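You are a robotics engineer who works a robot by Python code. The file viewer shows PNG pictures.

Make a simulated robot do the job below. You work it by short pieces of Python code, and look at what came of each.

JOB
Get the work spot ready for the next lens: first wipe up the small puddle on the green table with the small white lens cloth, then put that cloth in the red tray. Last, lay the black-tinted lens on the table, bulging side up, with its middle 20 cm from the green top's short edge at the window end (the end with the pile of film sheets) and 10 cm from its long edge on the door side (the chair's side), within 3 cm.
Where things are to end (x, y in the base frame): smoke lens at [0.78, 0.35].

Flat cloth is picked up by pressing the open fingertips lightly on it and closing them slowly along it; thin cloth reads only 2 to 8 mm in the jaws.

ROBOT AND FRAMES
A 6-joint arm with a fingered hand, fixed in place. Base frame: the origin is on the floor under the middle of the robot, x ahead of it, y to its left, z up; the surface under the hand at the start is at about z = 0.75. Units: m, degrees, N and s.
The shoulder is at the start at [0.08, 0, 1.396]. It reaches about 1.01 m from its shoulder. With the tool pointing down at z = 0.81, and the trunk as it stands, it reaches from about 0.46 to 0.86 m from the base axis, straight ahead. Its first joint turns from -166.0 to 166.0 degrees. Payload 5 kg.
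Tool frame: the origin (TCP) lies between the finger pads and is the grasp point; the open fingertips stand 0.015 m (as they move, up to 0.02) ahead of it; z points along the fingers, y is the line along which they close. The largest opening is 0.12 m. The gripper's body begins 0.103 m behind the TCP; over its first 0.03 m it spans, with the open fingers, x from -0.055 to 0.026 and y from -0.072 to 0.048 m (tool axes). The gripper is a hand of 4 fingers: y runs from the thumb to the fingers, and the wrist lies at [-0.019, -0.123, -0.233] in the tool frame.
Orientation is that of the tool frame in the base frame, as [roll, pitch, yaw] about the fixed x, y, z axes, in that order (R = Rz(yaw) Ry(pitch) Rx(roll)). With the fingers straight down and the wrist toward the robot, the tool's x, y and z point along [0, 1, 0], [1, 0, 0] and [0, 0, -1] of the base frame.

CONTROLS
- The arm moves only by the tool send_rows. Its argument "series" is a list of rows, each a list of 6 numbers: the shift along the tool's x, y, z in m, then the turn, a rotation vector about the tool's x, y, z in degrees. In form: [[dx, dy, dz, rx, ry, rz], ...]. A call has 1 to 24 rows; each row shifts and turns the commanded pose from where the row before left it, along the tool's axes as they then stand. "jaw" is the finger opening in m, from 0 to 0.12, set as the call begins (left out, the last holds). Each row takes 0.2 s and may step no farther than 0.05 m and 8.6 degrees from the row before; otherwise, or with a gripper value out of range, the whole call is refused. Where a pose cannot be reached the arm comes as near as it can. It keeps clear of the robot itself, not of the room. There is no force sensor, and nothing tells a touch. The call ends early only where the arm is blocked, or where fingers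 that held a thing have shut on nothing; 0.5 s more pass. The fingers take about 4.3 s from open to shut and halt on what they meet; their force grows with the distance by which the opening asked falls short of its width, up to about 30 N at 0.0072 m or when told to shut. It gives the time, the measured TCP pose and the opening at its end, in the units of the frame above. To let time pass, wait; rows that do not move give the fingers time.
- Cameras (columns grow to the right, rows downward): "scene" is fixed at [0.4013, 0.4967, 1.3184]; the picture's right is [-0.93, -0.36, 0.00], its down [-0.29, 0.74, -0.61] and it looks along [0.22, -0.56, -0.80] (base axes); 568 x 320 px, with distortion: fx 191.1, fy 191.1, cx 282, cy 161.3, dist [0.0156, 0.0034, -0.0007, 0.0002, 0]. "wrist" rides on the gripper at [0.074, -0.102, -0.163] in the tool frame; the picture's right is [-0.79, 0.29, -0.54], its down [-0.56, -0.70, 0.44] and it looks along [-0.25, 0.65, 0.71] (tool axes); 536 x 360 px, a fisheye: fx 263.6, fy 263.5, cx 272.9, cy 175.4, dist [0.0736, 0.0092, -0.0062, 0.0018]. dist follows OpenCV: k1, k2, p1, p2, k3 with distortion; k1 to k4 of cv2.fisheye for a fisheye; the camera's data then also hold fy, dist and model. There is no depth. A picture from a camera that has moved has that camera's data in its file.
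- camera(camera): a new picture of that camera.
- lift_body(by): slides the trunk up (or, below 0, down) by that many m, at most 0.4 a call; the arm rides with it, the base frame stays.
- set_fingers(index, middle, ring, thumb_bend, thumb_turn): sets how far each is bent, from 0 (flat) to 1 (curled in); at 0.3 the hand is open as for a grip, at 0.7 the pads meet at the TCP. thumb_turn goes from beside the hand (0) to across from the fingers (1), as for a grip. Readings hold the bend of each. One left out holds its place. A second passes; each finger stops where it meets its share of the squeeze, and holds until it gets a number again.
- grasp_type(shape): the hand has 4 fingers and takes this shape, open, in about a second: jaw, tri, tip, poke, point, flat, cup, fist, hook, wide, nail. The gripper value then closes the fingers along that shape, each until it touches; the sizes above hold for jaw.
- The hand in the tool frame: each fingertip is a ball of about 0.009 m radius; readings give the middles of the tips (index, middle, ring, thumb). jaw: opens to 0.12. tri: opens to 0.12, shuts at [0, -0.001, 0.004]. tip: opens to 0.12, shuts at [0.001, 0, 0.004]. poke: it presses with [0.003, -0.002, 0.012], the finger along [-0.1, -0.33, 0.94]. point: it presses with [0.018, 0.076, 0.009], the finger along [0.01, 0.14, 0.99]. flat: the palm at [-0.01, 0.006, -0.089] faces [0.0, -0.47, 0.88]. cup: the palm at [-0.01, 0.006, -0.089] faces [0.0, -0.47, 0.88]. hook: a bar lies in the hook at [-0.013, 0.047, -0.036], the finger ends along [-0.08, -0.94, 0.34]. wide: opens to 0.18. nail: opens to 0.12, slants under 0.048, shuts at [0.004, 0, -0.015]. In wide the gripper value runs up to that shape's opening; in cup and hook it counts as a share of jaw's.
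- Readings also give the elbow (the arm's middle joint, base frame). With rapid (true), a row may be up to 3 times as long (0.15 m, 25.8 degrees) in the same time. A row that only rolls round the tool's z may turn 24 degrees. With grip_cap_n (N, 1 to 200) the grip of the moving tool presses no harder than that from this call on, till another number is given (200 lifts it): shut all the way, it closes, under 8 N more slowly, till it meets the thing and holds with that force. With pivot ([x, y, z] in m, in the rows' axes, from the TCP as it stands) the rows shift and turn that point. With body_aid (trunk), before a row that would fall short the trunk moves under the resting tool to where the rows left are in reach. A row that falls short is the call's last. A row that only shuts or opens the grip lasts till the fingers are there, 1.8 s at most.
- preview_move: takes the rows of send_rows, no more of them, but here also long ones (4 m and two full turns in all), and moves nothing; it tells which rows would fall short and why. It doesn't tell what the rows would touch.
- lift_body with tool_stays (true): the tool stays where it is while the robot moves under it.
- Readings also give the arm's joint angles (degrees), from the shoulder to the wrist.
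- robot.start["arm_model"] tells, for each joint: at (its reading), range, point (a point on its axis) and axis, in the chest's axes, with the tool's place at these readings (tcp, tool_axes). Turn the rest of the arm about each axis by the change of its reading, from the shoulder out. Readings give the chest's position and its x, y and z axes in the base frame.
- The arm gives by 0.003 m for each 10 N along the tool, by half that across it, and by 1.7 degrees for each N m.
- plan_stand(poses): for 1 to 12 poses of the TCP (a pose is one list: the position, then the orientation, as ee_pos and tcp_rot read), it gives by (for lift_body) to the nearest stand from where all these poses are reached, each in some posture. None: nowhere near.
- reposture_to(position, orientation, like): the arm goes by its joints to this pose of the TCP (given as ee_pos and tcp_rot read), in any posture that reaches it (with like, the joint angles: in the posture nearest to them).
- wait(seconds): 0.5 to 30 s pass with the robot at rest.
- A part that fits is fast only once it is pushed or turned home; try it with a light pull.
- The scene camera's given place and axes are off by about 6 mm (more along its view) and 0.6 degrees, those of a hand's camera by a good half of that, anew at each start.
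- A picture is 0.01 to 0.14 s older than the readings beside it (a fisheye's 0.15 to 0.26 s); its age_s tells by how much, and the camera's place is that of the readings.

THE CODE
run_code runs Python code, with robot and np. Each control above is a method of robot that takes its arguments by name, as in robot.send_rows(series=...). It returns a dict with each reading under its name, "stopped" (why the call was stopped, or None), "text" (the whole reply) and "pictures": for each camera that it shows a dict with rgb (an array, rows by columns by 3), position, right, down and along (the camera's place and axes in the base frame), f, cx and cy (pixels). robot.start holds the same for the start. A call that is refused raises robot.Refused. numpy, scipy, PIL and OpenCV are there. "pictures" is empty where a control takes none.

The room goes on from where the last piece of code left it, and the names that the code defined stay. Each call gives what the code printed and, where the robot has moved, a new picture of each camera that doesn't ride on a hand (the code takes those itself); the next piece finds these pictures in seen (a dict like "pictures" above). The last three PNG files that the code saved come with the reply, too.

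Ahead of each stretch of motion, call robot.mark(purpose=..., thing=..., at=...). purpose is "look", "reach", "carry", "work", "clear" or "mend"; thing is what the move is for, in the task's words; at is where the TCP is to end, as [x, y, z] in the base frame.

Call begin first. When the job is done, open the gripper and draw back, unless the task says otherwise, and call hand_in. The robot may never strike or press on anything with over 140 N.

Request:
begin()

```text
The code runs in /workdir/runs/start0.
time_s: 0.0
ee_pos: [0.5042, 0.1047, 1.0217]
tcp_rot: [-180.0, 0.1, 90.0]
gripper_width: 0.1195
shape: jaw
bend: [0.3, 0.3, 0.3, 0.3, 0.97]
fingertips: [[0.0087, 0.0677, 0.0034], [-0.0142, 0.0693, 0.0058], [-0.0355, 0.0691, 0.0], [0.0, -0.0689, 0.0022]]
joint angles: [-15.8, 7.3, 0.0, 138.3, -10.0, -109.4, 9.4]
elbow: [0.1685, 0.0216, 0.9996]
trunk travel left (down, up): [-0.675, 0.165]
chest position: [0.0004, 0.0001, 1.3965]
chest axes: [[1.0, 0.0, -0.0001], [0.0, 1.0, 0.0], [0.0001, 0.0, 1.0]]
at 0 s; pictures: scene
```

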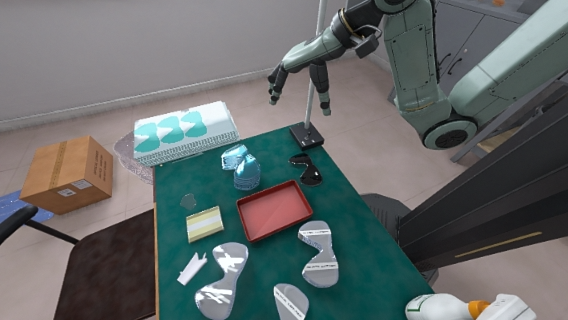

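```python
from PIL import Image
import cv2, json
print({k:v for k,v in robot.start.items() if k not in ('pictures','text')})
s=robot.camera(camera='scene')['pictures']['scene']
w=robot.camera(camera='wrist')['pictures']['wrist']
print({k:v for k,v in s.items() if k!='rgb'})
print({k:v for k,v in w.items() if k!='rgb'})
Image.fromarray(s['rgb']).resize((568*3,320*3),Image.BICUBIC).save('s0.png')
Image.fromarray(w['rgb']).resize((536*3,360*3),Image.BICUBIC).save('w0.png')
s0=s;w0=w
```

```text
{'stopped': None, 'time_s': 0.0, 'ee_pos': [0.5042, 0.1047, 1.0217], 'tcp_rot': [-180.0, 0.1, 90.0], 'gripper_width': 0.1195, 'shape': 'jaw', 'bend': [0.3, 0.3, 0.3, 0.3, 0.97], 'fingertips': [[0.0087, 0.0677, 0.0034], [-0.0142, 0.0693, 0.0058], [-0.0355, 0.0691, 0.0], [0.0, -0.0689, 0.0022]], 'joint angles': [-15.8, 7.3, 0.0, 138.3, -10.0, -109.4, 9.4], 'elbow': [0.1685, 0.0216, 0.9996], 'trunk travel left (down, up)': [-0.675, 0.165], 'chest position': [0.0004, 0.0001, 1.3965], 'chest axes': [[1.0, 0.0, -0.0001], [0.0, 1.0, 0.0], [0.0001, 0.0, 1.0]], 'arm_model': {'at': [-15.83, 7.29, 0.0, 138.29, -10.01, -109.36, 9.42], 'range': [[-164.0, 164.0], [-66.0, 124.0], [0.0, 0.0], [2.0, 147.0], [-164.0, 164.0], [-115.0, 115.0], [-172.0, 172.0]], 'point': [[0.0799, 0.0, 0.1051], [0.0799, 0.0, 0.0001], [0.0948, 0.0042, -0.1211], [0.1666, 0.0245, -0.3988], [0.2565, 0.05, -0.331], [0.3821, 0.0857, -0.1403], [0.4243, 0.0857, -0.1962]], 'axis': [[0.0001, 0.0, -1.0], [0.2728, -0.9621, 0.0], [0.0, 0.0, 0.0], [0.2728, -0.9621, 0.0], [0.5437, 0.1542, 0.825], [0.1308, -0.9865, 0.0982], [0.6019, 0.0003, -0.7986]], 'slides': [False, False, False, False, False, False, False], 'tcp': [0.5051, 0.1052, -0.3733], 'tool_axes': [[-0.0001, 1.0, 0.0003], [1.0, 0.0001, 0.0001], [0.0001, 0.0003, -1.0]]}}
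{'position': array([0.4013, 0.4967, 1.3184]), 'right': array([-0.932 , -0.3623,  0.    ]), 'down': array([-0.2883,  0.7417, -0.6056]), 'along': array([ 0.2194, -0.5644, -0.7958]), 'f': 191.1, 'cx': 282.0, 'cy': 161.3, 'fy': 191.1, 'dist': array([ 0.0156,  0.0034, -0.0007,  0.0002,  0.    ]), 'model': 'radial', 'age_s': 0.029}
{'position': array([0.4018, 0.1793, 1.1855]), 'right': array([ 0.2895, -0.7882,  0.5431]), 'down': array([-0.6996, -0.5615, -0.442 ]), 'along': array([ 0.6533, -0.252 , -0.7139]), 'f': 263.6, 'cx': 272.9, 'cy': 175.4, 'fy': 263.5, 'dist': array([ 0.0736,  0.0092, -0.0062,  0.0018]), 'model': 'fisheye', 'age_s': 0.198}
at 0 s; pictures: s0.png, w0.png
```

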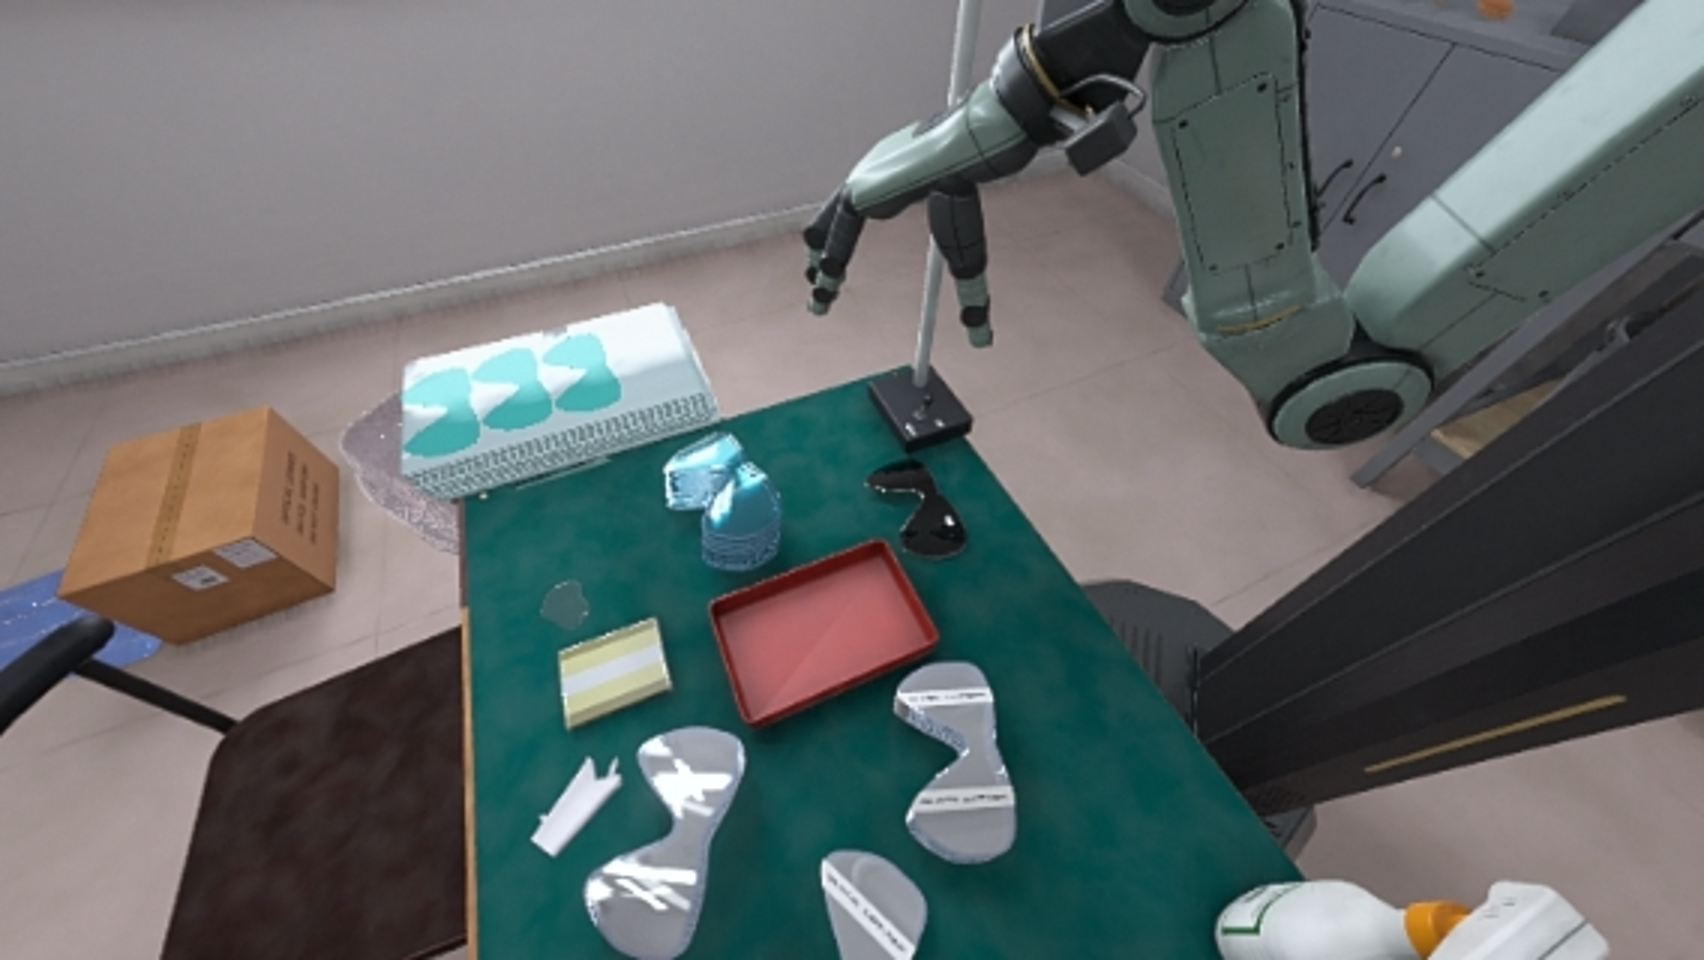

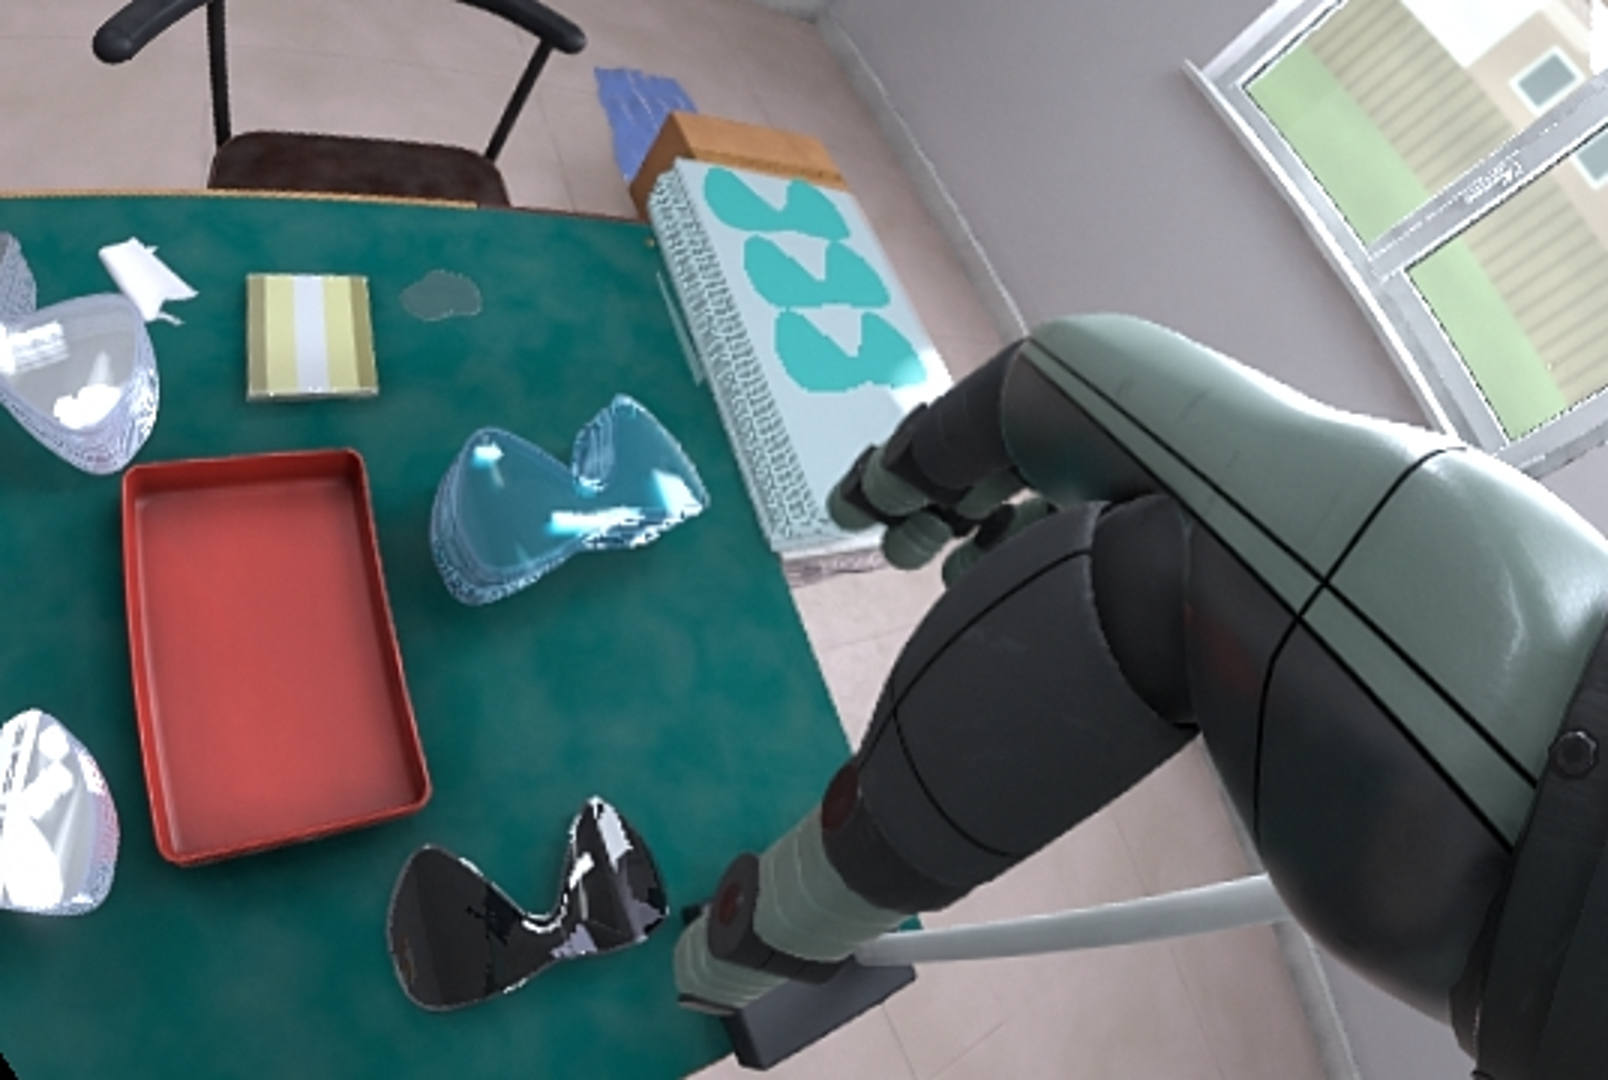

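```python
from scipy.spatial.transform import Rotation as Rot
def camR(c): return np.stack([c['right'],c['down'],c['along']],1)
def K(c): return np.array([[c['f'],0,c['cx']],[0,c['fy'],c['cy']],[0,0,1.]])
def proj(c,P):
    P=np.asarray(P,float).reshape(-1,3)
    Q=(P-c['position'])@camR(c)
    if c['model']=='fisheye':
        r=np.hypot(Q[:,0],Q[:,1]);th=np.arctan2(r,Q[:,2]);k=c['dist']
        td=th*(1+k[0]*th**2+k[1]*th**4+k[2]*th**6+k[3]*th**8)
        sc=td/np.maximum(r,1e-9)
        return np.stack([c['f']*Q[:,0]*sc+c['cx'],c['fy']*Q[:,1]*sc+c['cy']],1)
    uv,_=cv2.projectPoints(Q.reshape(-1,1,3),np.zeros(3),np.zeros(3),K(c),np.array(c['dist']))
    return uv.reshape(-1,2)
def ray(c,u,v):
    p=np.array([[[u,v]]],float)
    if c['model']=='fisheye':
        n=cv2.fisheye.undistortPoints(p,K(c),np.array(c['dist']))
    else: n=cv2.undistortPoints(p,K(c),np.array(c['dist']))
    d=camR(c)@np.array([n[0,0,0],n[0,0,1],1.]);return d/np.linalg.norm(d)
def onz(c,u,v,z=0.75):
    d=ray(c,u,v);t=(z-c['position'][2])/d[2];return c['position']+t*d
def tri(obs):
    A=np.zeros((3,3));b=np.zeros(3);L=[]
    for c,u,v in obs:
        d=ray(c,u,v);M=np.eye(3)-np.outer(d,d);A+=M;b+=M@c['position'];L.append((M,c['position']))
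    p=np.linalg.solve(A,b)
    return p,[round(float(np.linalg.norm(M@(p-o))),4) for M,o in L]
def ortho(c,x0,x1,y0,y1,z=0.75,res=0.001,name=None,step=0.05):
    # image: up = +x, left = +y
    xs=np.arange(x1,x0,-res);ys=np.arange(y1,y0,-res)
    X,Y=np.meshgrid(xs,ys,indexing='ij')
    uv=proj(c,np.stack([X.ravel(),Y.ravel(),np.full(X.size,z)],1)).astype(np.float32).reshape(*X.shape,2)
    im=cv2.remap(c['rgb'],uv[...,0],uv[...,1],cv2.INTER_CUBIC)
    ov=im.copy()
    for x in np.arange(np.ceil(x0/step)*step,x1,step):
        r=int(round((x1-x)/res));cv2.line(ov,(0,r),(im.shape[1],r),(255,255,0),1);cv2.putText(im,f'{x:.2f}',(2,r-2),0,0.45,(255,255,0),1);cv2.putText(ov,f'{x:.2f}',(2,r-2),0,0.45,(255,255,0),1)
    for y in np.arange(np.ceil(y0/step)*step,y1,step):
        q=int(round((y1-y)/res));cv2.line(ov,(q,0),(q,im.shape[0]),(255,255,0),1);cv2.putText(im,f'{y:.2f}',(q+2,12),0,0.45,(255,255,0),1);cv2.putText(ov,f'{y:.2f}',(q+2,12),0,0.45,(255,255,0),1)
    im=cv2.addWeighted(im,0.7,ov,0.3,0)
    if name: Image.fromarray(im).save(name)
    return im
def crop(c,u0,v0,u1,v1,k,name):
    Image.fromarray(c['rgb'][v0:v1,u0:u1]).resize(((u1-u0)*k,(v1-v0)*k),Image.BICUBIC).save(name)
ortho(s0,0.2,1.0,-0.3,0.75,name='os.png',res=0.0008)
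ortho(w0,0.2,1.0,-0.3,0.75,name='ow.png',res=0.0008)
```

```text
at 0 s; pictures: os.png, ow.png
```

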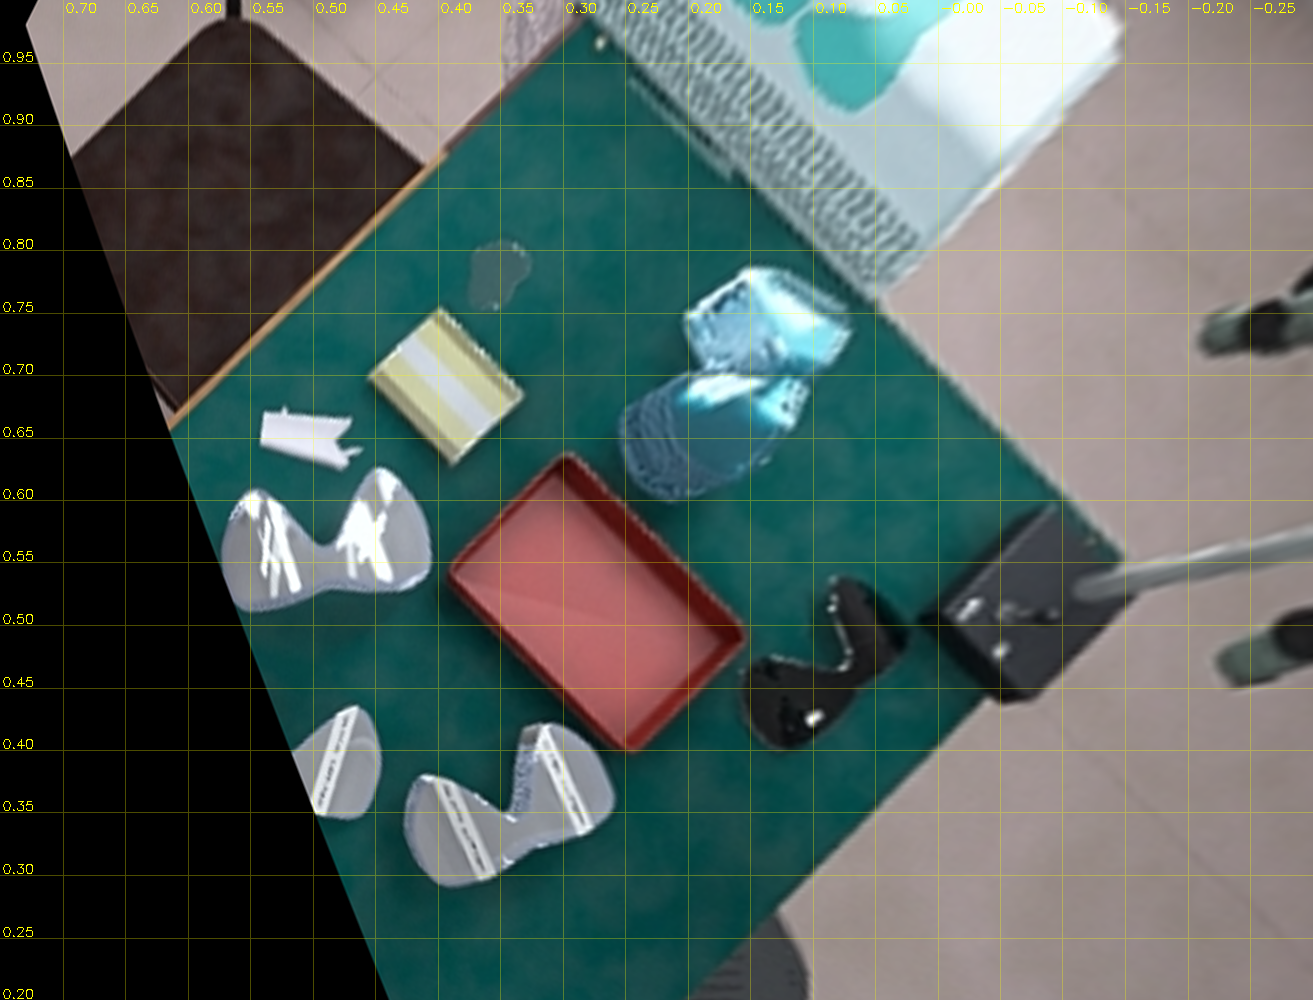

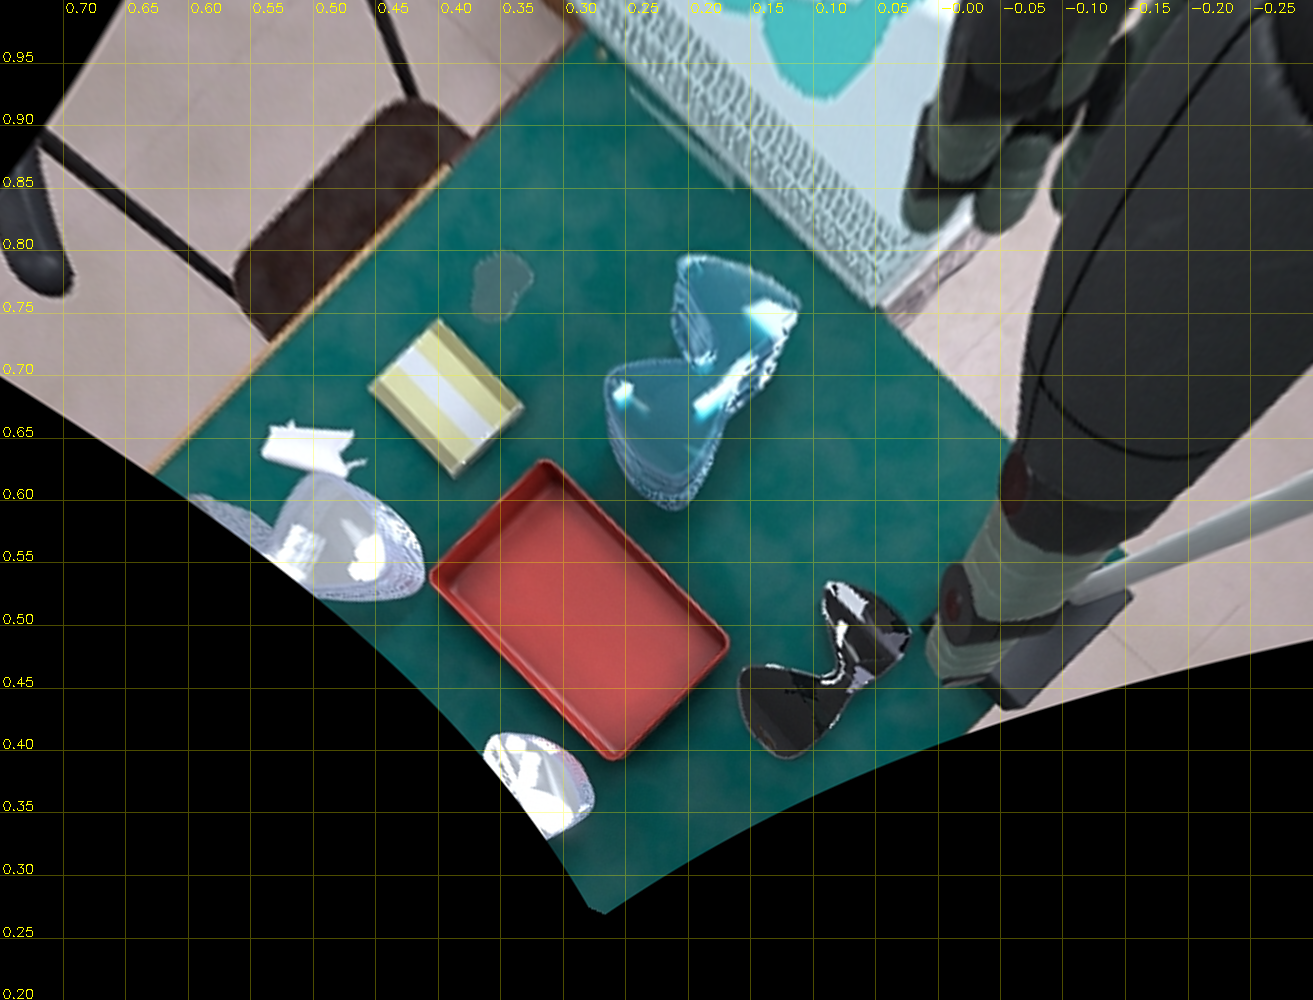

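```python
crop(s0,165,185,265,300,10,'a.png')
crop(w0,0,60,175,165,9,'b.png')
a=np.array(Image.fromarray(s0['rgb'][140:200,275:335]).resize((720,720),Image.BICUBIC))
b=np.array(Image.fromarray(w0['rgb'][240:360,115:235]).resize((720,720),Image.BICUBIC))
Image.fromarray(np.hstack([a,b])).save('c.png')
```

```text
at 0 s; pictures: a.png, b.png, c.png
```

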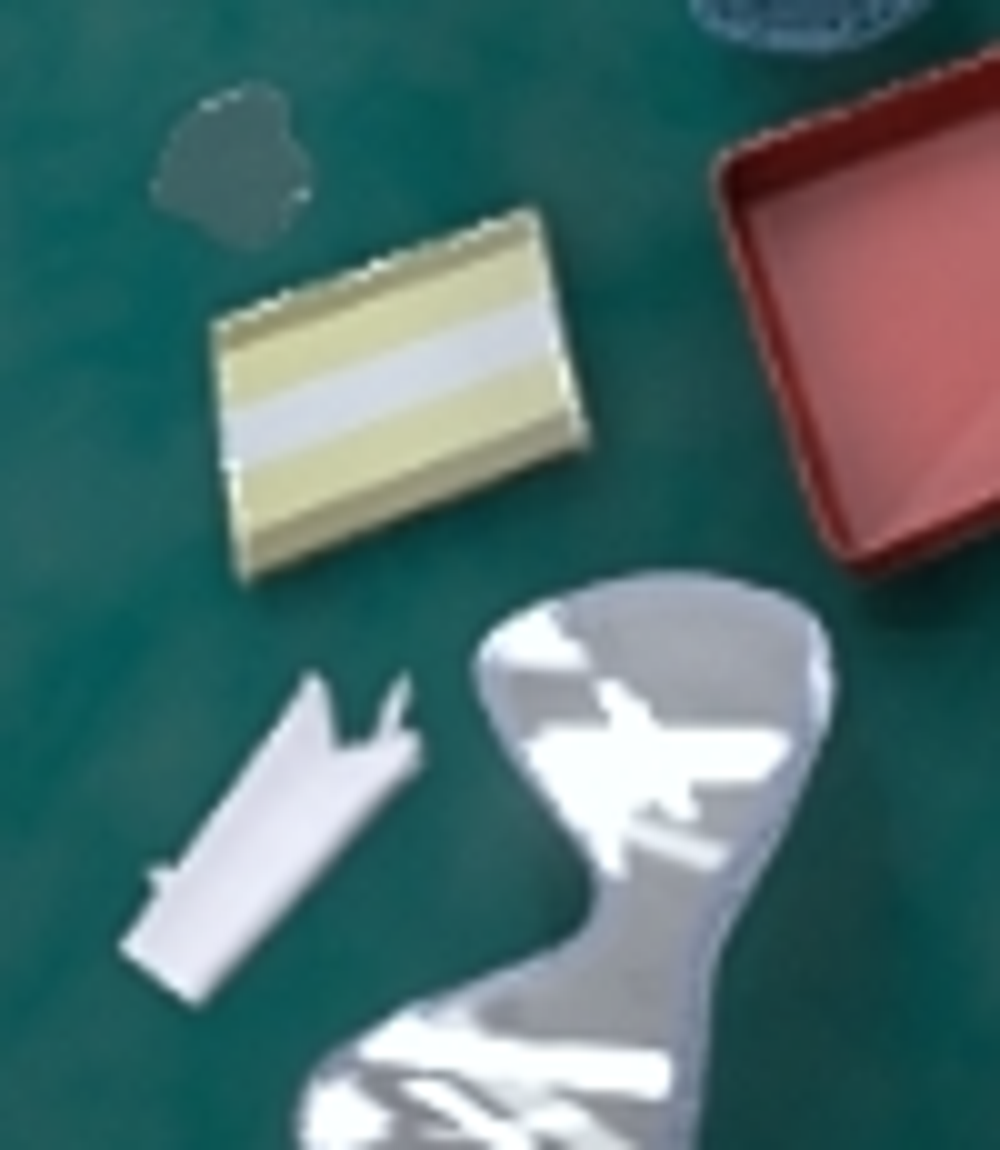

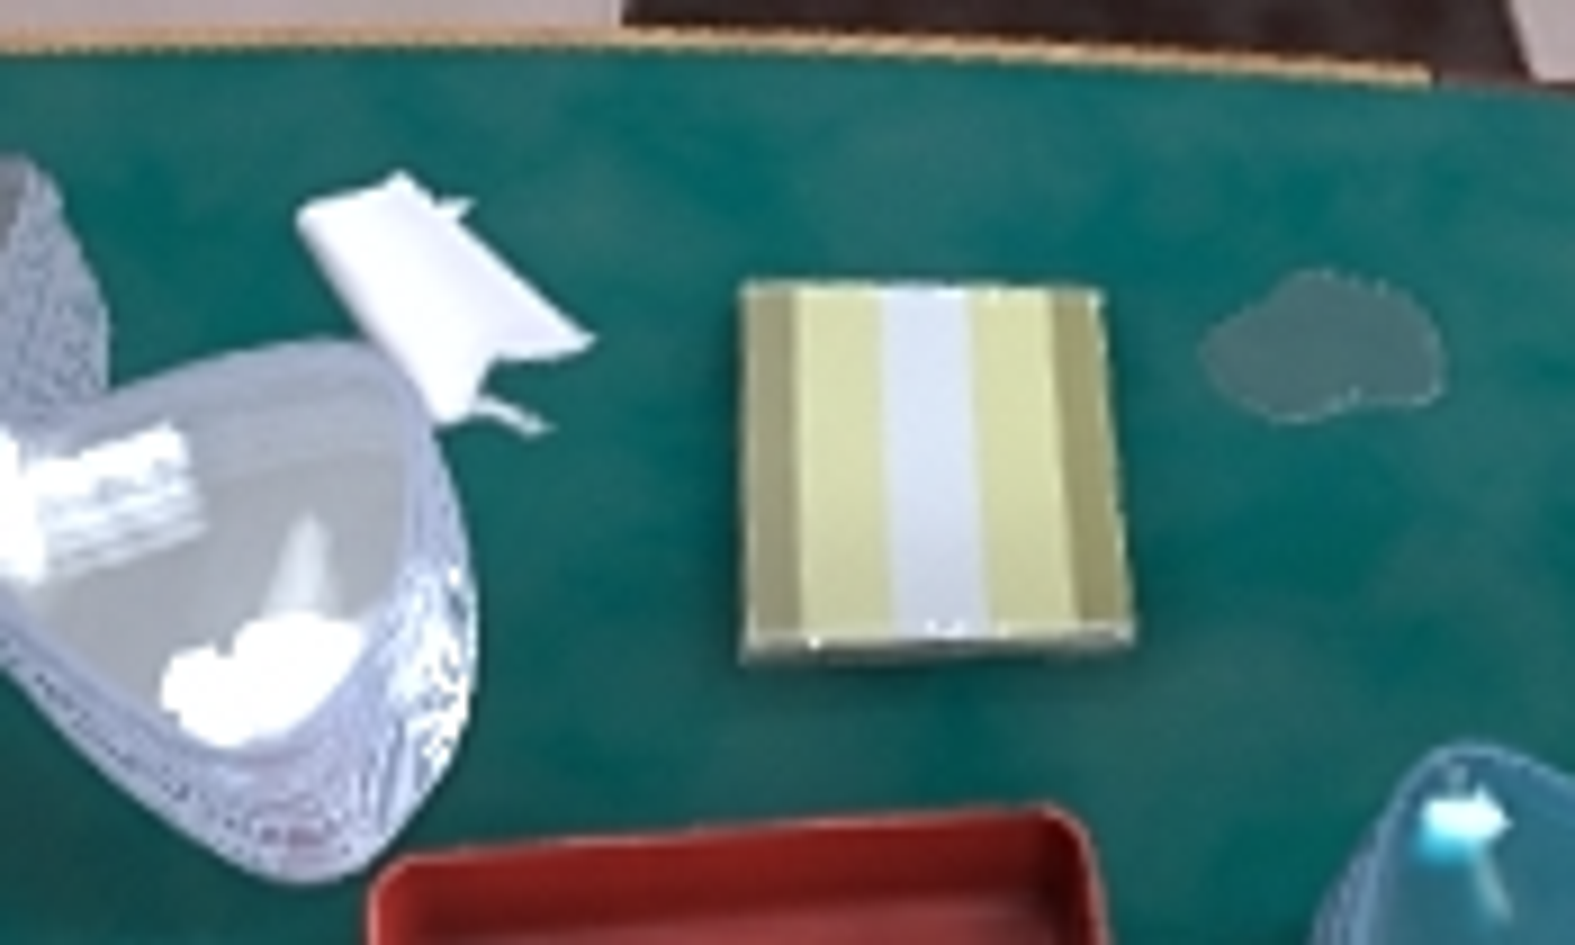

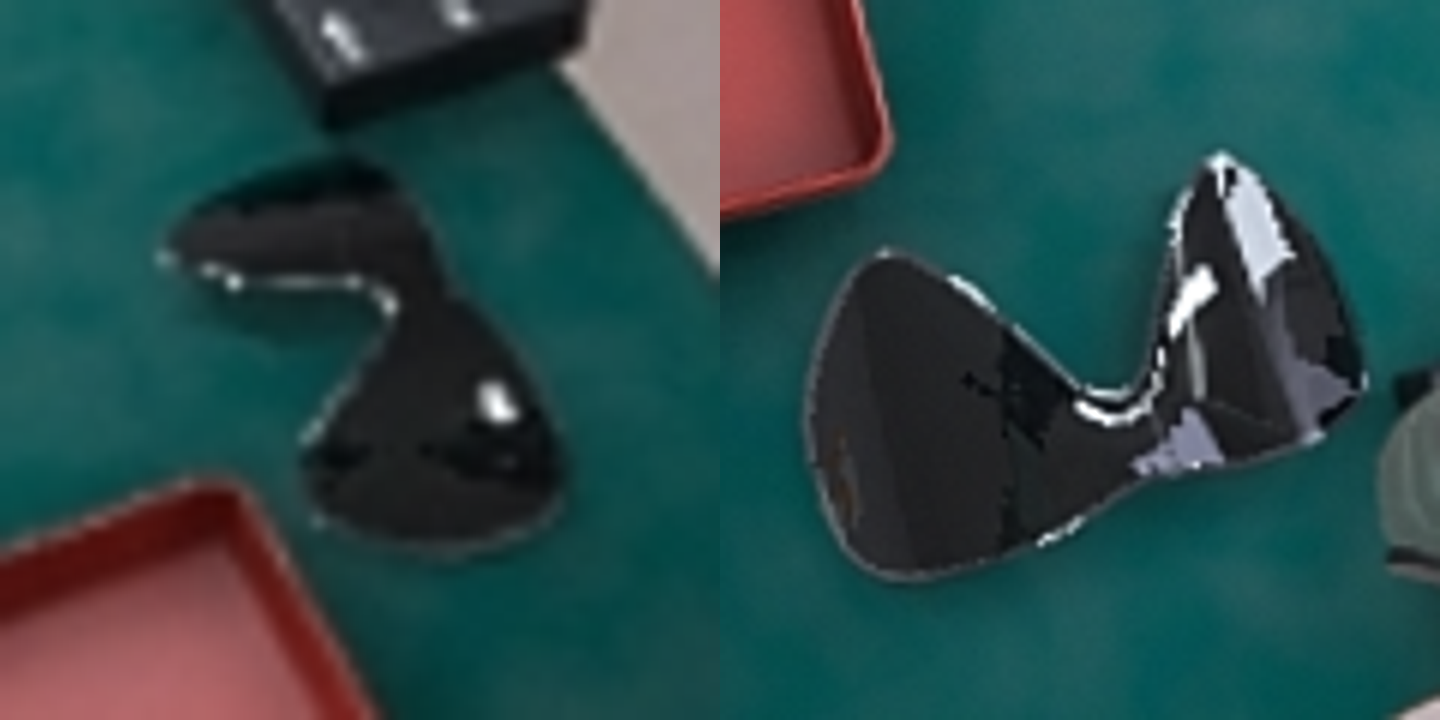

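```python
np.set_printoptions(precision=4,suppress=True)
S=lambda x,y:(s0,165+x/10-.5,185+y/10-.5)
W=lambda x,y:(w0,x/9-.5,60+y/9-.5)
for n,a,b in [('A',(595,340),(313,672)),('tail',(548,428),(408,675)),('c',(400,172),(120,945)),('d',(298,215),(197,1005)),('nub',(470,203),(152,875)),('notch',(495,362),(338,748)),('e',(445,422),(420,750)),
 ('y1',(742,285),(243,583)),('y2',(1103,290),(213,325)),('y3',(1135,630),(535,208)),('y4',(743,645),(590,440)),('pud',(1325,348),(232,168)),('trayc',(1070,812),(715,165)),('trayc2',(378,870),(850,570))]:
    print(n,*tri([W(*a),S(*b)]),onz(*W(*a)),onz(*S(*b)))
S2=lambda x,y:(s0,275+x/12-.5,140+y/12-.5)
W2=lambda x,y:(w0,115+(x-720)/6-.5,240+y/6-.5)
for n,a,b in [('tipR',(1220,155),(162,258)),('notch',(1120,405),(392,300)),('tipL',(885,252),(303,445)),('back',(1155,480),(448,295)),('cornerR',(1365,385),(370,165))]:
    print(n,*tri([W2(*a),S2(*b)]),onz(*W2(*a)),onz(*S2(*b)))
S3=lambda x,y:(s0,x/3-.5,y/3-.5)
W3=lambda x,y:(w0,x/3-.5,y/3-.5)
for n,a,b in [('screw',(650,242),(484,496)),('trayc3',(428,800),(886,540)),('trayc4',(170,862),(938,640)),('woodend',(476,205),(464,607))]:
    print(n,*tri([W3(*a),S3(*b)]),onz(*W3(*a)),onz(*S3(*b)))
```

```text
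A [0.6617 0.4693 0.7479] [0.004, 0.004] [0.6559 0.4674 0.75  ] [0.6651 0.4688 0.75  ]
tail [0.6388 0.4604 0.7456] [0.0034, 0.0034] [0.6327 0.4573 0.75  ] [0.6405 0.4602 0.75  ]
c [0.6681 0.5395 0.7446] [0.005, 0.005] [0.6592 0.5341 0.75  ] [0.671  0.5385 0.75  ]
d [0.641  0.5426 0.7481] [0.004, 0.004] [0.6355 0.5403 0.75  ] [0.6445 0.542  0.75  ]
nub [0.6742 0.5243 0.7402] [0.0039, 0.0039] [0.6638 0.516  0.75  ] [0.6737 0.5233 0.75  ]
notch [0.6449 0.4824 0.7448] [0.0043, 0.0043] [0.6372 0.4783 0.75  ] [0.6473 0.4819 0.75  ]
e [0.6234 0.475  0.7492] [0.0034, 0.0034] [0.6192 0.474  0.75  ] [0.6266 0.4745 0.75  ]
y1 [0.6942 0.4573 0.7489] [0.0037, 0.0037] [0.6891 0.4562 0.75  ] [0.6977 0.4566 0.75  ]
y2 [0.7509 0.3994 0.7491] [0.003, 0.003] [0.7465 0.3987 0.75  ] [0.7538 0.3986 0.75  ]
y3 [0.68   0.3321 0.7513] [0.0028, 0.0028] [0.6776 0.3326 0.75  ] [0.6837 0.3308 0.75  ]
y4 [0.6235 0.3888 0.7523] [0.0037, 0.0037] [0.6205 0.3897 0.75  ] [0.6284 0.3875 0.75  ]
pud [0.7812 0.3538 0.7439] [0.0039, 0.0039] [0.771  0.3514 0.75  ] [0.7818 0.3539 0.75  ]
trayc [0.6239 0.3071 0.7752] [0.0033, 0.0033] [0.6337 0.315  0.75  ] [0.6379 0.2973 0.75  ]
trayc2 [0.5333 0.3967 0.7717] [0.0018, 0.0018] [0.5382 0.408  0.75  ] [0.5404 0.3925 0.75  ]
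tipR [0.5344 0.0887 0.7554] [0.0019, 0.0019] [0.5341 0.0879 0.75  ] [0.5376 0.0841 0.75  ]
notch [0.4609 0.0861 0.7659] [0.0033, 0.0033] [0.4597 0.0828 0.75  ] [0.4661 0.0738 0.75  ]
tipL [0.4654 0.157  0.7852] [0.0052, 0.0052] [0.4653 0.1553 0.75  ] [0.4752 0.134  0.75  ]
back [0.4484 0.0655 0.7494] [0.0023, 0.0023] [0.4461 0.0658 0.75  ] [0.4506 0.0657 0.75  ]
cornerR [0.4918 0.0221 0.7484] [0.0034, 0.0034] [0.495 0.022 0.75 ] [0.4882 0.0246 0.75  ]
screw [0.9655 0.2698 0.7465] [0.0026, 0.0026] [0.9571 0.2695 0.75  ] [0.9656 0.2697 0.75  ]
trayc3 [0.4824 0.1675 0.7757] [0.0012, 0.0012] [0.4861 0.1668 0.75  ] [0.4875 0.1517 0.75  ]
trayc4 [0.3953 0.2549 0.7688] [0.003, 0.003] [0.3918 0.2582 0.75  ] [0.3982 0.2467 0.75  ]
woodend [0.8779 0.3943 0.7458] [0.0042, 0.0042] [0.8674 0.392  0.75  ] [0.8798 0.3936 0.75  ]
at 0 s; pictures: none, as the robot has not moved
```

```python
def Rm(rpy): return Rot.from_euler('xyz',rpy,degrees=True).as_matrix()
st=robot.start
def tips(r): return np.array(r['ee_pos'])+np.array(r['fingertips'])@Rm(r['tcp_rot']).T
def overlay(c,P,u0,v0,u1,v1,k,name=None,rad=0.009):
    im=np.array(Image.fromarray(c['rgb'][v0:v1,u0:u1]).resize(((u1-u0)*k,(v1-v0)*k),Image.BICUBIC))
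    for p,uv in zip(P,proj(c,P)):
        q=(int(round((uv[0]-u0+.5)*k)),int(round((uv[1]-v0+.5)*k)))
        cv2.circle(im,q,max(2,int(rad/np.linalg.norm(p-c['position'])*c['f']*k)),(255,0,0),1);cv2.circle(im,q,2,(255,255,0),-1)
    if name: Image.fromarray(im).save(name)
    return im
overlay(s0,tips(st),255,60,345,130,12,'a.png')
overlay(w0,tips(st),200,120,380,360,5,'b.png')
for yaw in (80,100,120):
    print(yaw,robot.plan_stand(poses=[[0.65,0.505,0.764,180,0,80],[0.81,0.38,0.764,180,0,yaw],[0.51,0.28,0.80,180,0,yaw]])['text'])
print(robot.plan_stand(poses=[[0.46,0.08,0.77,180,0,120],[0.46,0.08,0.87,180,0,120]])['text'])
print(robot.plan_stand(poses=[[0.46,0.08,0.77,180,0,120],[0.46,0.08,0.87,180,0,120],[0.65,0.505,0.764,180,0,80],[0.81,0.38,0.764,180,0,110]])['text'])
```

```text
80 by: None
100 by: None
120 by: None
by: 0.0
by: None
at 0 s; pictures: scene, a.png, b.png
```

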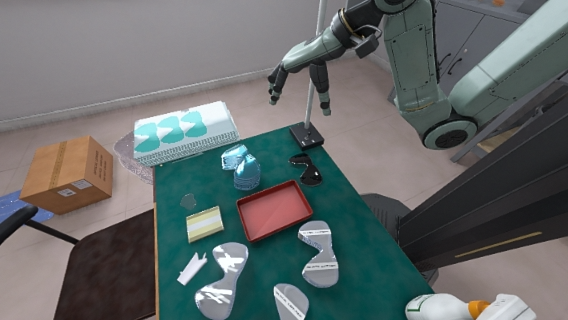

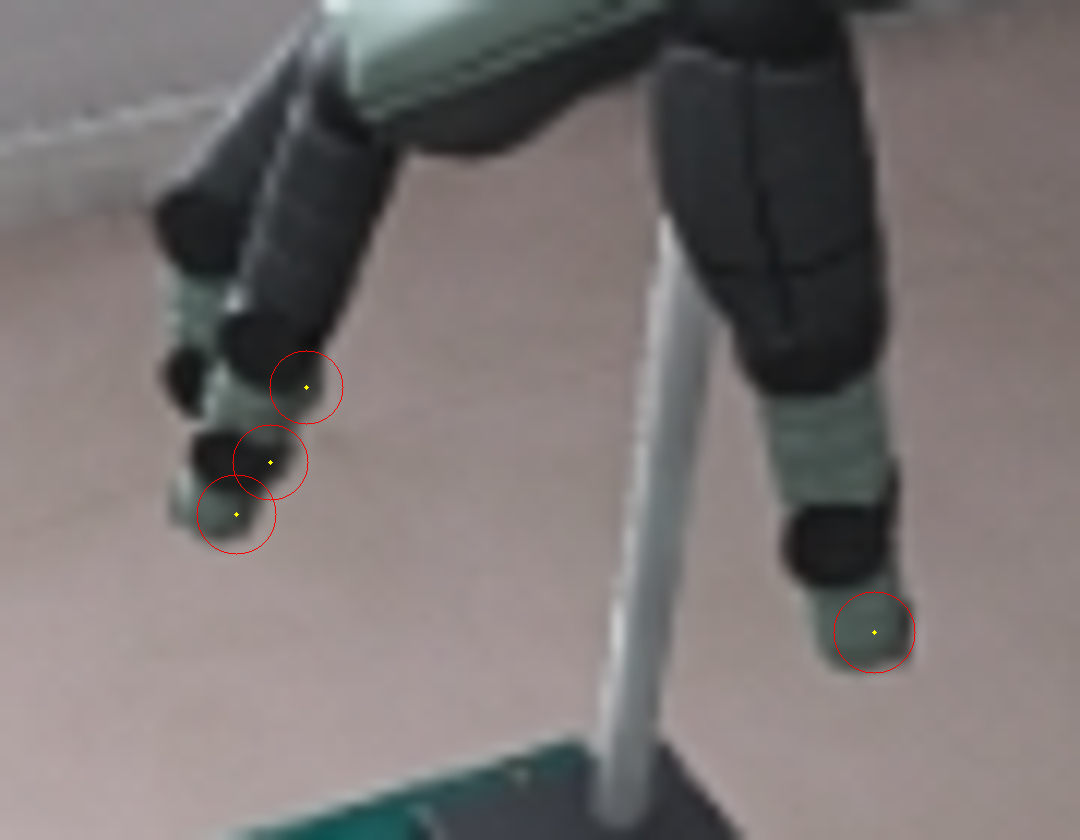

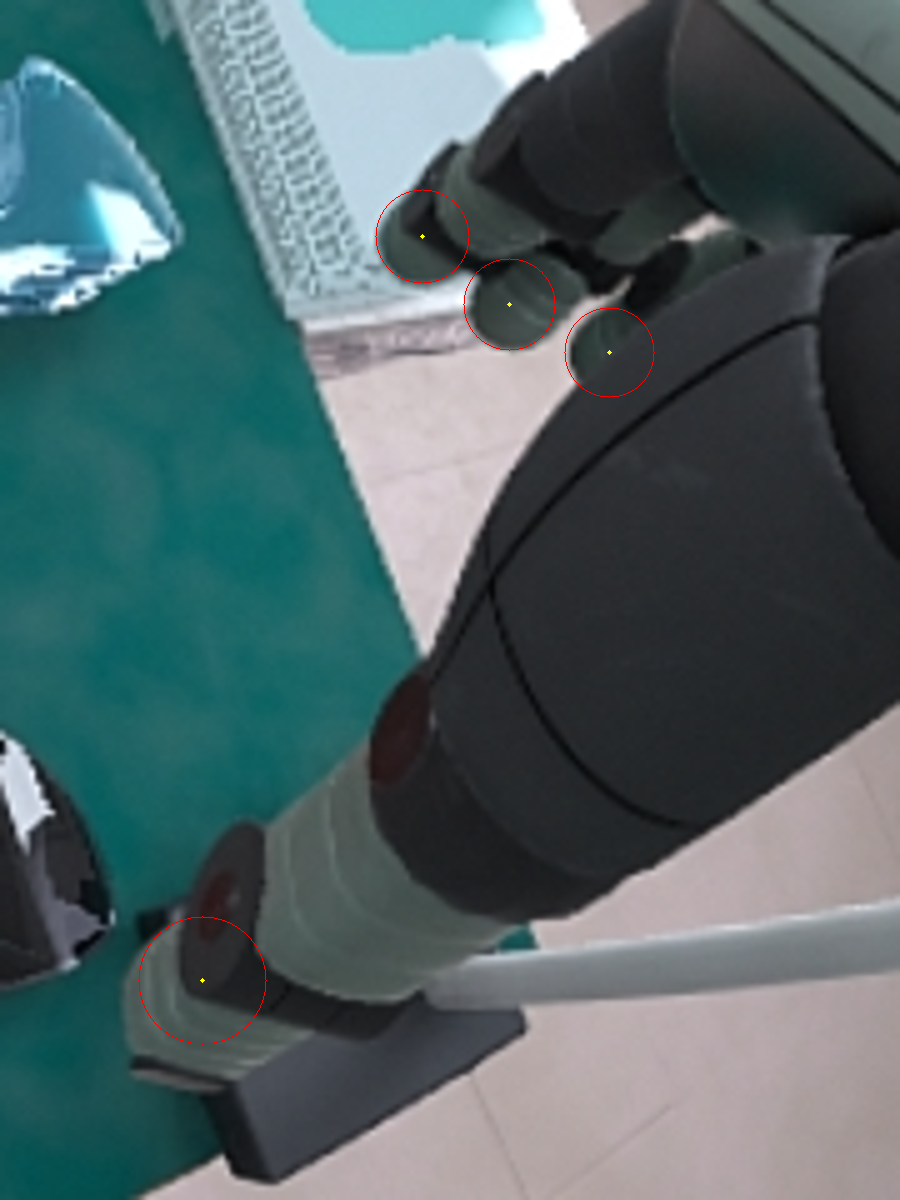

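```python
for p in ([0.65,0.505,0.764],[0.78,0.35,0.764],[0.81,0.38,0.764],[0.51,0.28,0.80],[0.46,0.08,0.77]):
    print(p,[(yaw,robot.plan_stand(poses=[p+[180,0,yaw]]).get('by')) for yaw in (40,60,70,80,90,100,115,130,150,170,190)])
```

```text
[0.65, 0.505, 0.764] [(40, None), (60, -0.4), (70, -0.4), (80, -0.4), (90, -0.4), (100, -0.4), (115, -0.4), (130, -0.4), (150, -0.4), (170, -0.4), (190, None)]
[0.78, 0.35, 0.764] [(40, None), (60, -0.4), (70, -0.4), (80, -0.4), (90, -0.4), (100, -0.4), (115, -0.4), (130, -0.4), (150, -0.4), (170, None), (190, None)]
[0.81, 0.38, 0.764] [(40, None), (60, None), (70, None), (80, None), (90, -0.4), (100, -0.4), (115, -0.4), (130, -0.4), (150, None), (170, None), (190, None)]
[0.51, 0.28, 0.8] [(40, -0.1), (60, 0.0), (70, 0.0), (80, 0.0), (90, 0.0), (100, 0.0), (115, 0.0), (130, 0.0), (150, 0.0), (170, 0.0), (190, -0.1)]
[0.46, 0.08, 0.77] [(40, 0.0), (60, 0.0), (70, 0.0), (80, 0.0), (90, -0.1), (100, 0.0), (115, 0.0), (130, 0.0), (150, 0.0), (170, 0.0), (190, 0.0)]
at 0 s; pictures: scene
```

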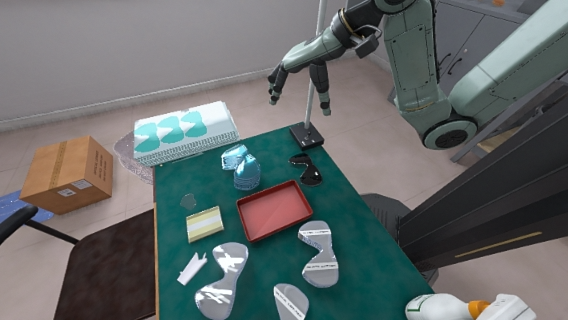

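```python
from scipy.optimize import least_squares
am=st['arm_model']
def fk(q):
    T=np.eye(4);pts=[]
    for i in range(7):
        p=np.array(am['point'][i]);pts.append((T@np.r_[p,1])[:3])
        a=np.array(am['axis'][i])
        if np.linalg.norm(a)<.5: continue
        R=Rot.from_rotvec(a/np.linalg.norm(a)*np.radians(q[i]-am['at'][i])).as_matrix()
        M=np.eye(4);M[:3,:3]=R;M[:3,3]=p-R@p;T=T@M
    return (T@np.r_[am['tcp'],1])[:3],T[:3,:3]@np.array(am['tool_axes']).T,np.array(pts)
idx=[0,1,3,4,5,6];rg=np.array(am['range'])[idx]
def ik(p,R,cz,q0=None):
    q0=np.array(am['at'] if q0 is None else q0,float)
    def f(x):
        q=np.zeros(7);q[idx]=x;a,b,_=fk(q)
        return np.r_[a+[0,0,cz]-p,0.2*Rot.from_matrix(b@R.T).as_rotvec()]
    r=least_squares(f,np.clip(q0[idx],rg[:,0]+.01,rg[:,1]-.01),bounds=(rg[:,0],rg[:,1]))
    q=np.zeros(7);q[idx]=r.x
    return q,np.linalg.norm(r.fun),fk(q)[2][3]+[0,0,cz]
for cz in (1.3,1.25,1.2,1.15):
    print('cz',cz)
    for p,yaw in (([0.5042,0.1047,1.02],90),([0.65,0.505,0.764],80),([0.65,0.505,0.764],90),([0.65,0.505,0.764],170),([0.81,0.38,0.764],115),([0.80,0.32,0.764],90),([0.51,0.28,0.80],115),([0.46,0.08,0.77],125)):
        q,e,el=ik(np.array(p),Rm([180,0,yaw]),cz)
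        print(p,yaw,q.round(0),round(e,4),el.round(3))
print(onz(*S3(1260,930)),onz(*S3(1260,930),0.8),onz(*S3(1560,930),0.95))
```

```text
cz 1.3
[0.5042, 0.1047, 1.02] 90 [ -16.   13.    0.  146.  -11. -115.    7.] 0.0326 [0.207 0.037 0.913]
[0.65, 0.505, 0.764] 80 [-49.  51.   0.  32. -34. -66.  68.] 0.0 [0.306 0.257 1.077]
[0.65, 0.505, 0.764] 90 [-47.  46.   0.  42. -29. -64.  55.] 0.0 [0.298 0.237 1.048]
[0.65, 0.505, 0.764] 170 [-34.  56.   0.  23.  32. -55. -59.] 0.0 [0.378 0.199 1.103]
[0.81, 0.38, 0.764] 115 [-26.  61.   0.  12.  -2. -34.   3.] 0.0088 [0.415 0.166 1.135]
[0.8, 0.32, 0.764] 90 [-27.  49.   0.  36. -20. -53.  34.] 0.0 [0.377 0.15  1.062]
[0.51, 0.28, 0.8] 115 [-33.   5.   0. 115.  -5. -83.   7.] 0.0 [0.143 0.04  0.898]
[0.46, 0.08, 0.77] 125 [  1. -10.   0. 125.  21. -84. -32.] 0.0 [0.047 0.001 0.892]
cz 1.25
[0.5042, 0.1047, 1.02] 90 [ -18.   17.    0.  147.  -14. -115.    6.] 0.0582 [0.23  0.048 0.873]
[0.65, 0.505, 0.764] 80 [-49.  49.   0.  45. -32. -75.  62.] 0.0 [0.3   0.25  1.013]
[0.65, 0.505, 0.764] 90 [-47.  46.   0.  52. -28. -72.  50.] 0.0 [0.295 0.234 0.993]
[0.65, 0.505, 0.764] 170 [-34.  52.   0.  40.  28. -67. -52.] 0.0 [0.365 0.191 1.027]
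[0.81, 0.38, 0.764] 115 [-26.  57.   0.  28.  -1. -48.   2.] 0.0 [0.406 0.161 1.064]
[0.8, 0.32, 0.764] 90 [-27.  48.   0.  48. -18. -63.  30.] 0.0 [0.372 0.147 1.004]
[0.51, 0.28, 0.8] 115 [-33.   8.   0. 120.  -5. -91.   6.] 0.0 [0.162 0.053 0.853]
[0.46, 0.08, 0.77] 125 [  1.  -7.   0. 132.  21. -93. -29.] 0.0 [0.069 0.    0.841]
cz 1.2
[0.5042, 0.1047, 1.02] 90 [ -22.   22.    0.  147.  -23. -115.    2.] 0.0837 [0.255 0.072 0.837]
[0.65, 0.505, 0.764] 80 [-49.  49.   0.  52. -31. -82.  58.] 0.0 [0.301 0.251 0.965]
[0.65, 0.505, 0.764] 90 [-47.  46.   0.  58. -27. -79.  46.] 0.0 [0.298 0.236 0.947]
[0.65, 0.505, 0.764] 170 [-34.  51.   0.  49.  27. -74. -48.] 0.0 [0.364 0.19  0.976]
[0.81, 0.38, 0.764] 115 [-26.  56.   0.  40.  -1. -59.   2.] 0.0 [0.4   0.159 1.001]
[0.8, 0.32, 0.764] 90 [-27.  48.   0.  55. -17. -70.  28.] 0.0 [0.374 0.148 0.957]
[0.51, 0.28, 0.8] 115 [ -33.   13.    0.  124.   -5. -100.    5.] 0.0 [0.188 0.069 0.812]
[0.46, 0.08, 0.77] 125 [   1.   -2.    0.  137.   21. -102.  -26.] 0.0 [ 0.101 -0.001  0.792]
cz 1.15
[0.5042, 0.1047, 1.02] 90 [ -31.   28.    0.  147.  -40. -115.   -5.] 0.105 [0.275 0.115 0.81 ]
[0.65, 0.505, 0.764] 80 [-49.  51.   0.  58. -31. -88.  54.] 0.0 [0.305 0.256 0.924]
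[0.65, 0.505, 0.764] 90 [-47.  48.   0.  63. -26. -85.  43.] 0.0 [0.303 0.242 0.908]
[0.65, 0.505, 0.764] 170 [-34.  53.   0.  54.  26. -81. -44.] 0.0 [0.368 0.193 0.934]
[0.81, 0.38, 0.764] 115 [-26.  56.   0.  47.  -1. -66.   1.] 0.0 [0.402 0.16  0.956]
[0.8, 0.32, 0.764] 90 [-27.  50.   0.  60. -16. -77.  26.] 0.0 [0.38  0.151 0.917]
[0.51, 0.28, 0.8] 115 [ -33.   18.    0.  127.   -5. -109.    5.] 0.0 [0.218 0.089 0.775]
[0.46, 0.08, 0.77] 125 [   1.    4.    0.  141.   23. -112.  -21.] 0.0 [ 0.144 -0.001  0.746]
[0.104  0.3812 0.75  ] [0.1302 0.3913 0.8   ] [0.0748 0.3656 0.95  ]
at 0 s; pictures: none, as the robot has not moved
```

```python
print(tri([W(385,355),S(478,665)]))
print(tri([W(110,385),S(590,920)]))
print(tri([W3(620,396),S3(665,465)]))
print(tri([W3(710,500),S3(735,435)]))
print(tri([W3(480,428),S3(703,515)]))
print(tri([W3(590,490),S3(737,472)]))
def mkrows(p0,R0,wps,step=0.04,astep=7.5):
    """wps: list of (pos, R[, step]); straight pieces"""
    rows=[];p=np.array(p0,float);R=R0.copy()
    for wp in wps:
        p1=np.array(wp[0],float);R1=wp[1];sp=wp[2] if len(wp)>2 else step
        rv=Rot.from_matrix(R.T@R1).as_rotvec()
        n=max(1,int(np.ceil(max(np.linalg.norm(p1-p)/sp,np.degrees(np.linalg.norm(rv))/astep)-1e-6)))
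        d=(p1-p)/n
        for i in range(n):
            rows.append([float(v) for v in np.r_[R.T@d,np.degrees(rv/n)]]);R=R@Rot.from_rotvec(rv/n).as_matrix()
        p=p1
    return rows
def D(yaw): return Rm([180,0,yaw])
last=st
cmd=[np.array(st['ee_pos']),Rm(st['tcp_rot'])]
def show(r):
    global last
    last=r
    print({k:r.get(k) for k in ('stopped','time_s','ee_pos','tcp_rot','gripper_width','bend','fingertips','joint angles','elbow','chest position')})
def resync(r=None):
    r=r or last
    cmd[0]=np.array(r['ee_pos']);cmd[1]=Rm(r['tcp_rot'])
def go(wps,step=0.04,astep=7.5,**kw):
    rows=mkrows(cmd[0],cmd[1],wps,step,astep)
    assert len(rows)<=24,len(rows)
    r=robot.send_rows(series=rows,**kw)
    cmd[0]=np.array(wps[-1][0],float);cmd[1]=wps[-1][1]
    show(r);print('rows',len(rows),'err',np.array(r['ee_pos'])-cmd[0])
    return r
def snap():
    return robot.camera(camera='scene')['pictures']['scene'],robot.camera(camera='wrist')['pictures']['wrist']
def save(c,name,k=3):
    h,w_=c['rgb'].shape[:2];Image.fromarray(c['rgb']).resize((w_*k,h*k),Image.BICUBIC).save(name)
```

```text
(array([0.5983, 0.4563, 0.806 ]), [0.0036, 0.0036])
(array([0.5536, 0.4916, 0.8004]), [0.0045, 0.0045])
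(array([0.7266, 0.2003, 0.8303]), [0.0053, 0.0053])
(array([0.688 , 0.1254, 0.8301]), [0.0052, 0.0052])
(array([0.6473, 0.2481, 0.839 ]), [0.0077, 0.0077])
(array([0.6487, 0.183 , 0.8378]), [0.0018, 0.0018])
at 0 s; pictures: none, as the robot has not moved
```

```python
robot.mark(purpose='reach',thing='small white lens cloth',at=[0.648,0.507,0.765])
r=robot.lift_body(by=-0.125);show(r);resync()
r=go([([0.62,0.43,0.885],D(82)),([0.648,0.507,0.845],D(80),0.03)],step=0.04,jaw=0.035)
s1,w1=snap();save(w1,'w.png');save(s1,'s.png')
```

```text
{'stopped': None, 'time_s': 2.1, 'ee_pos': [0.5058, 0.1052, 0.8991], 'tcp_rot': [-180.0, 0.1, 90.0], 'gripper_width': 0.1196, 'bend': [0.3, 0.3, 0.3, 0.3, 0.97], 'fingertips': [[0.0087, 0.0677, 0.0034], [-0.0142, 0.0693, 0.0058], [-0.0355, 0.0691, 0.0], [0.0003, -0.0698, 0.0016]], 'joint angles': [-15.8, 7.3, 0.0, 138.3, -10.0, -109.4, 9.4], 'elbow': [0.164, 0.0258, 0.8732], 'chest position': [0.0001, 0.0006, 1.2715]}
{'stopped': None, 'time_s': 5.1, 'ee_pos': [0.6458, 0.5083, 0.8424], 'tcp_rot': [-180.0, -0.1, 80.1], 'gripper_width': 0.0356, 'bend': [0.58, 0.58, 0.58, 0.59, 1.0], 'fingertips': [[0.0073, 0.0275, 0.0039], [-0.0139, 0.0263, 0.0054], [-0.0357, 0.027, 0.0003], [-0.0002, -0.0275, 0.0039]], 'joint angles': [-49.0, 49.4, 0.0, 53.9, -31.1, -83.2, 57.1], 'elbow': [0.3018, 0.2515, 1.0351], 'chest position': [0.0005, 0.0009, 1.2714]}
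rows 13 err [-0.0022  0.0013 -0.0026]
at 5 s; pictures: scene, w.png, s.png
```

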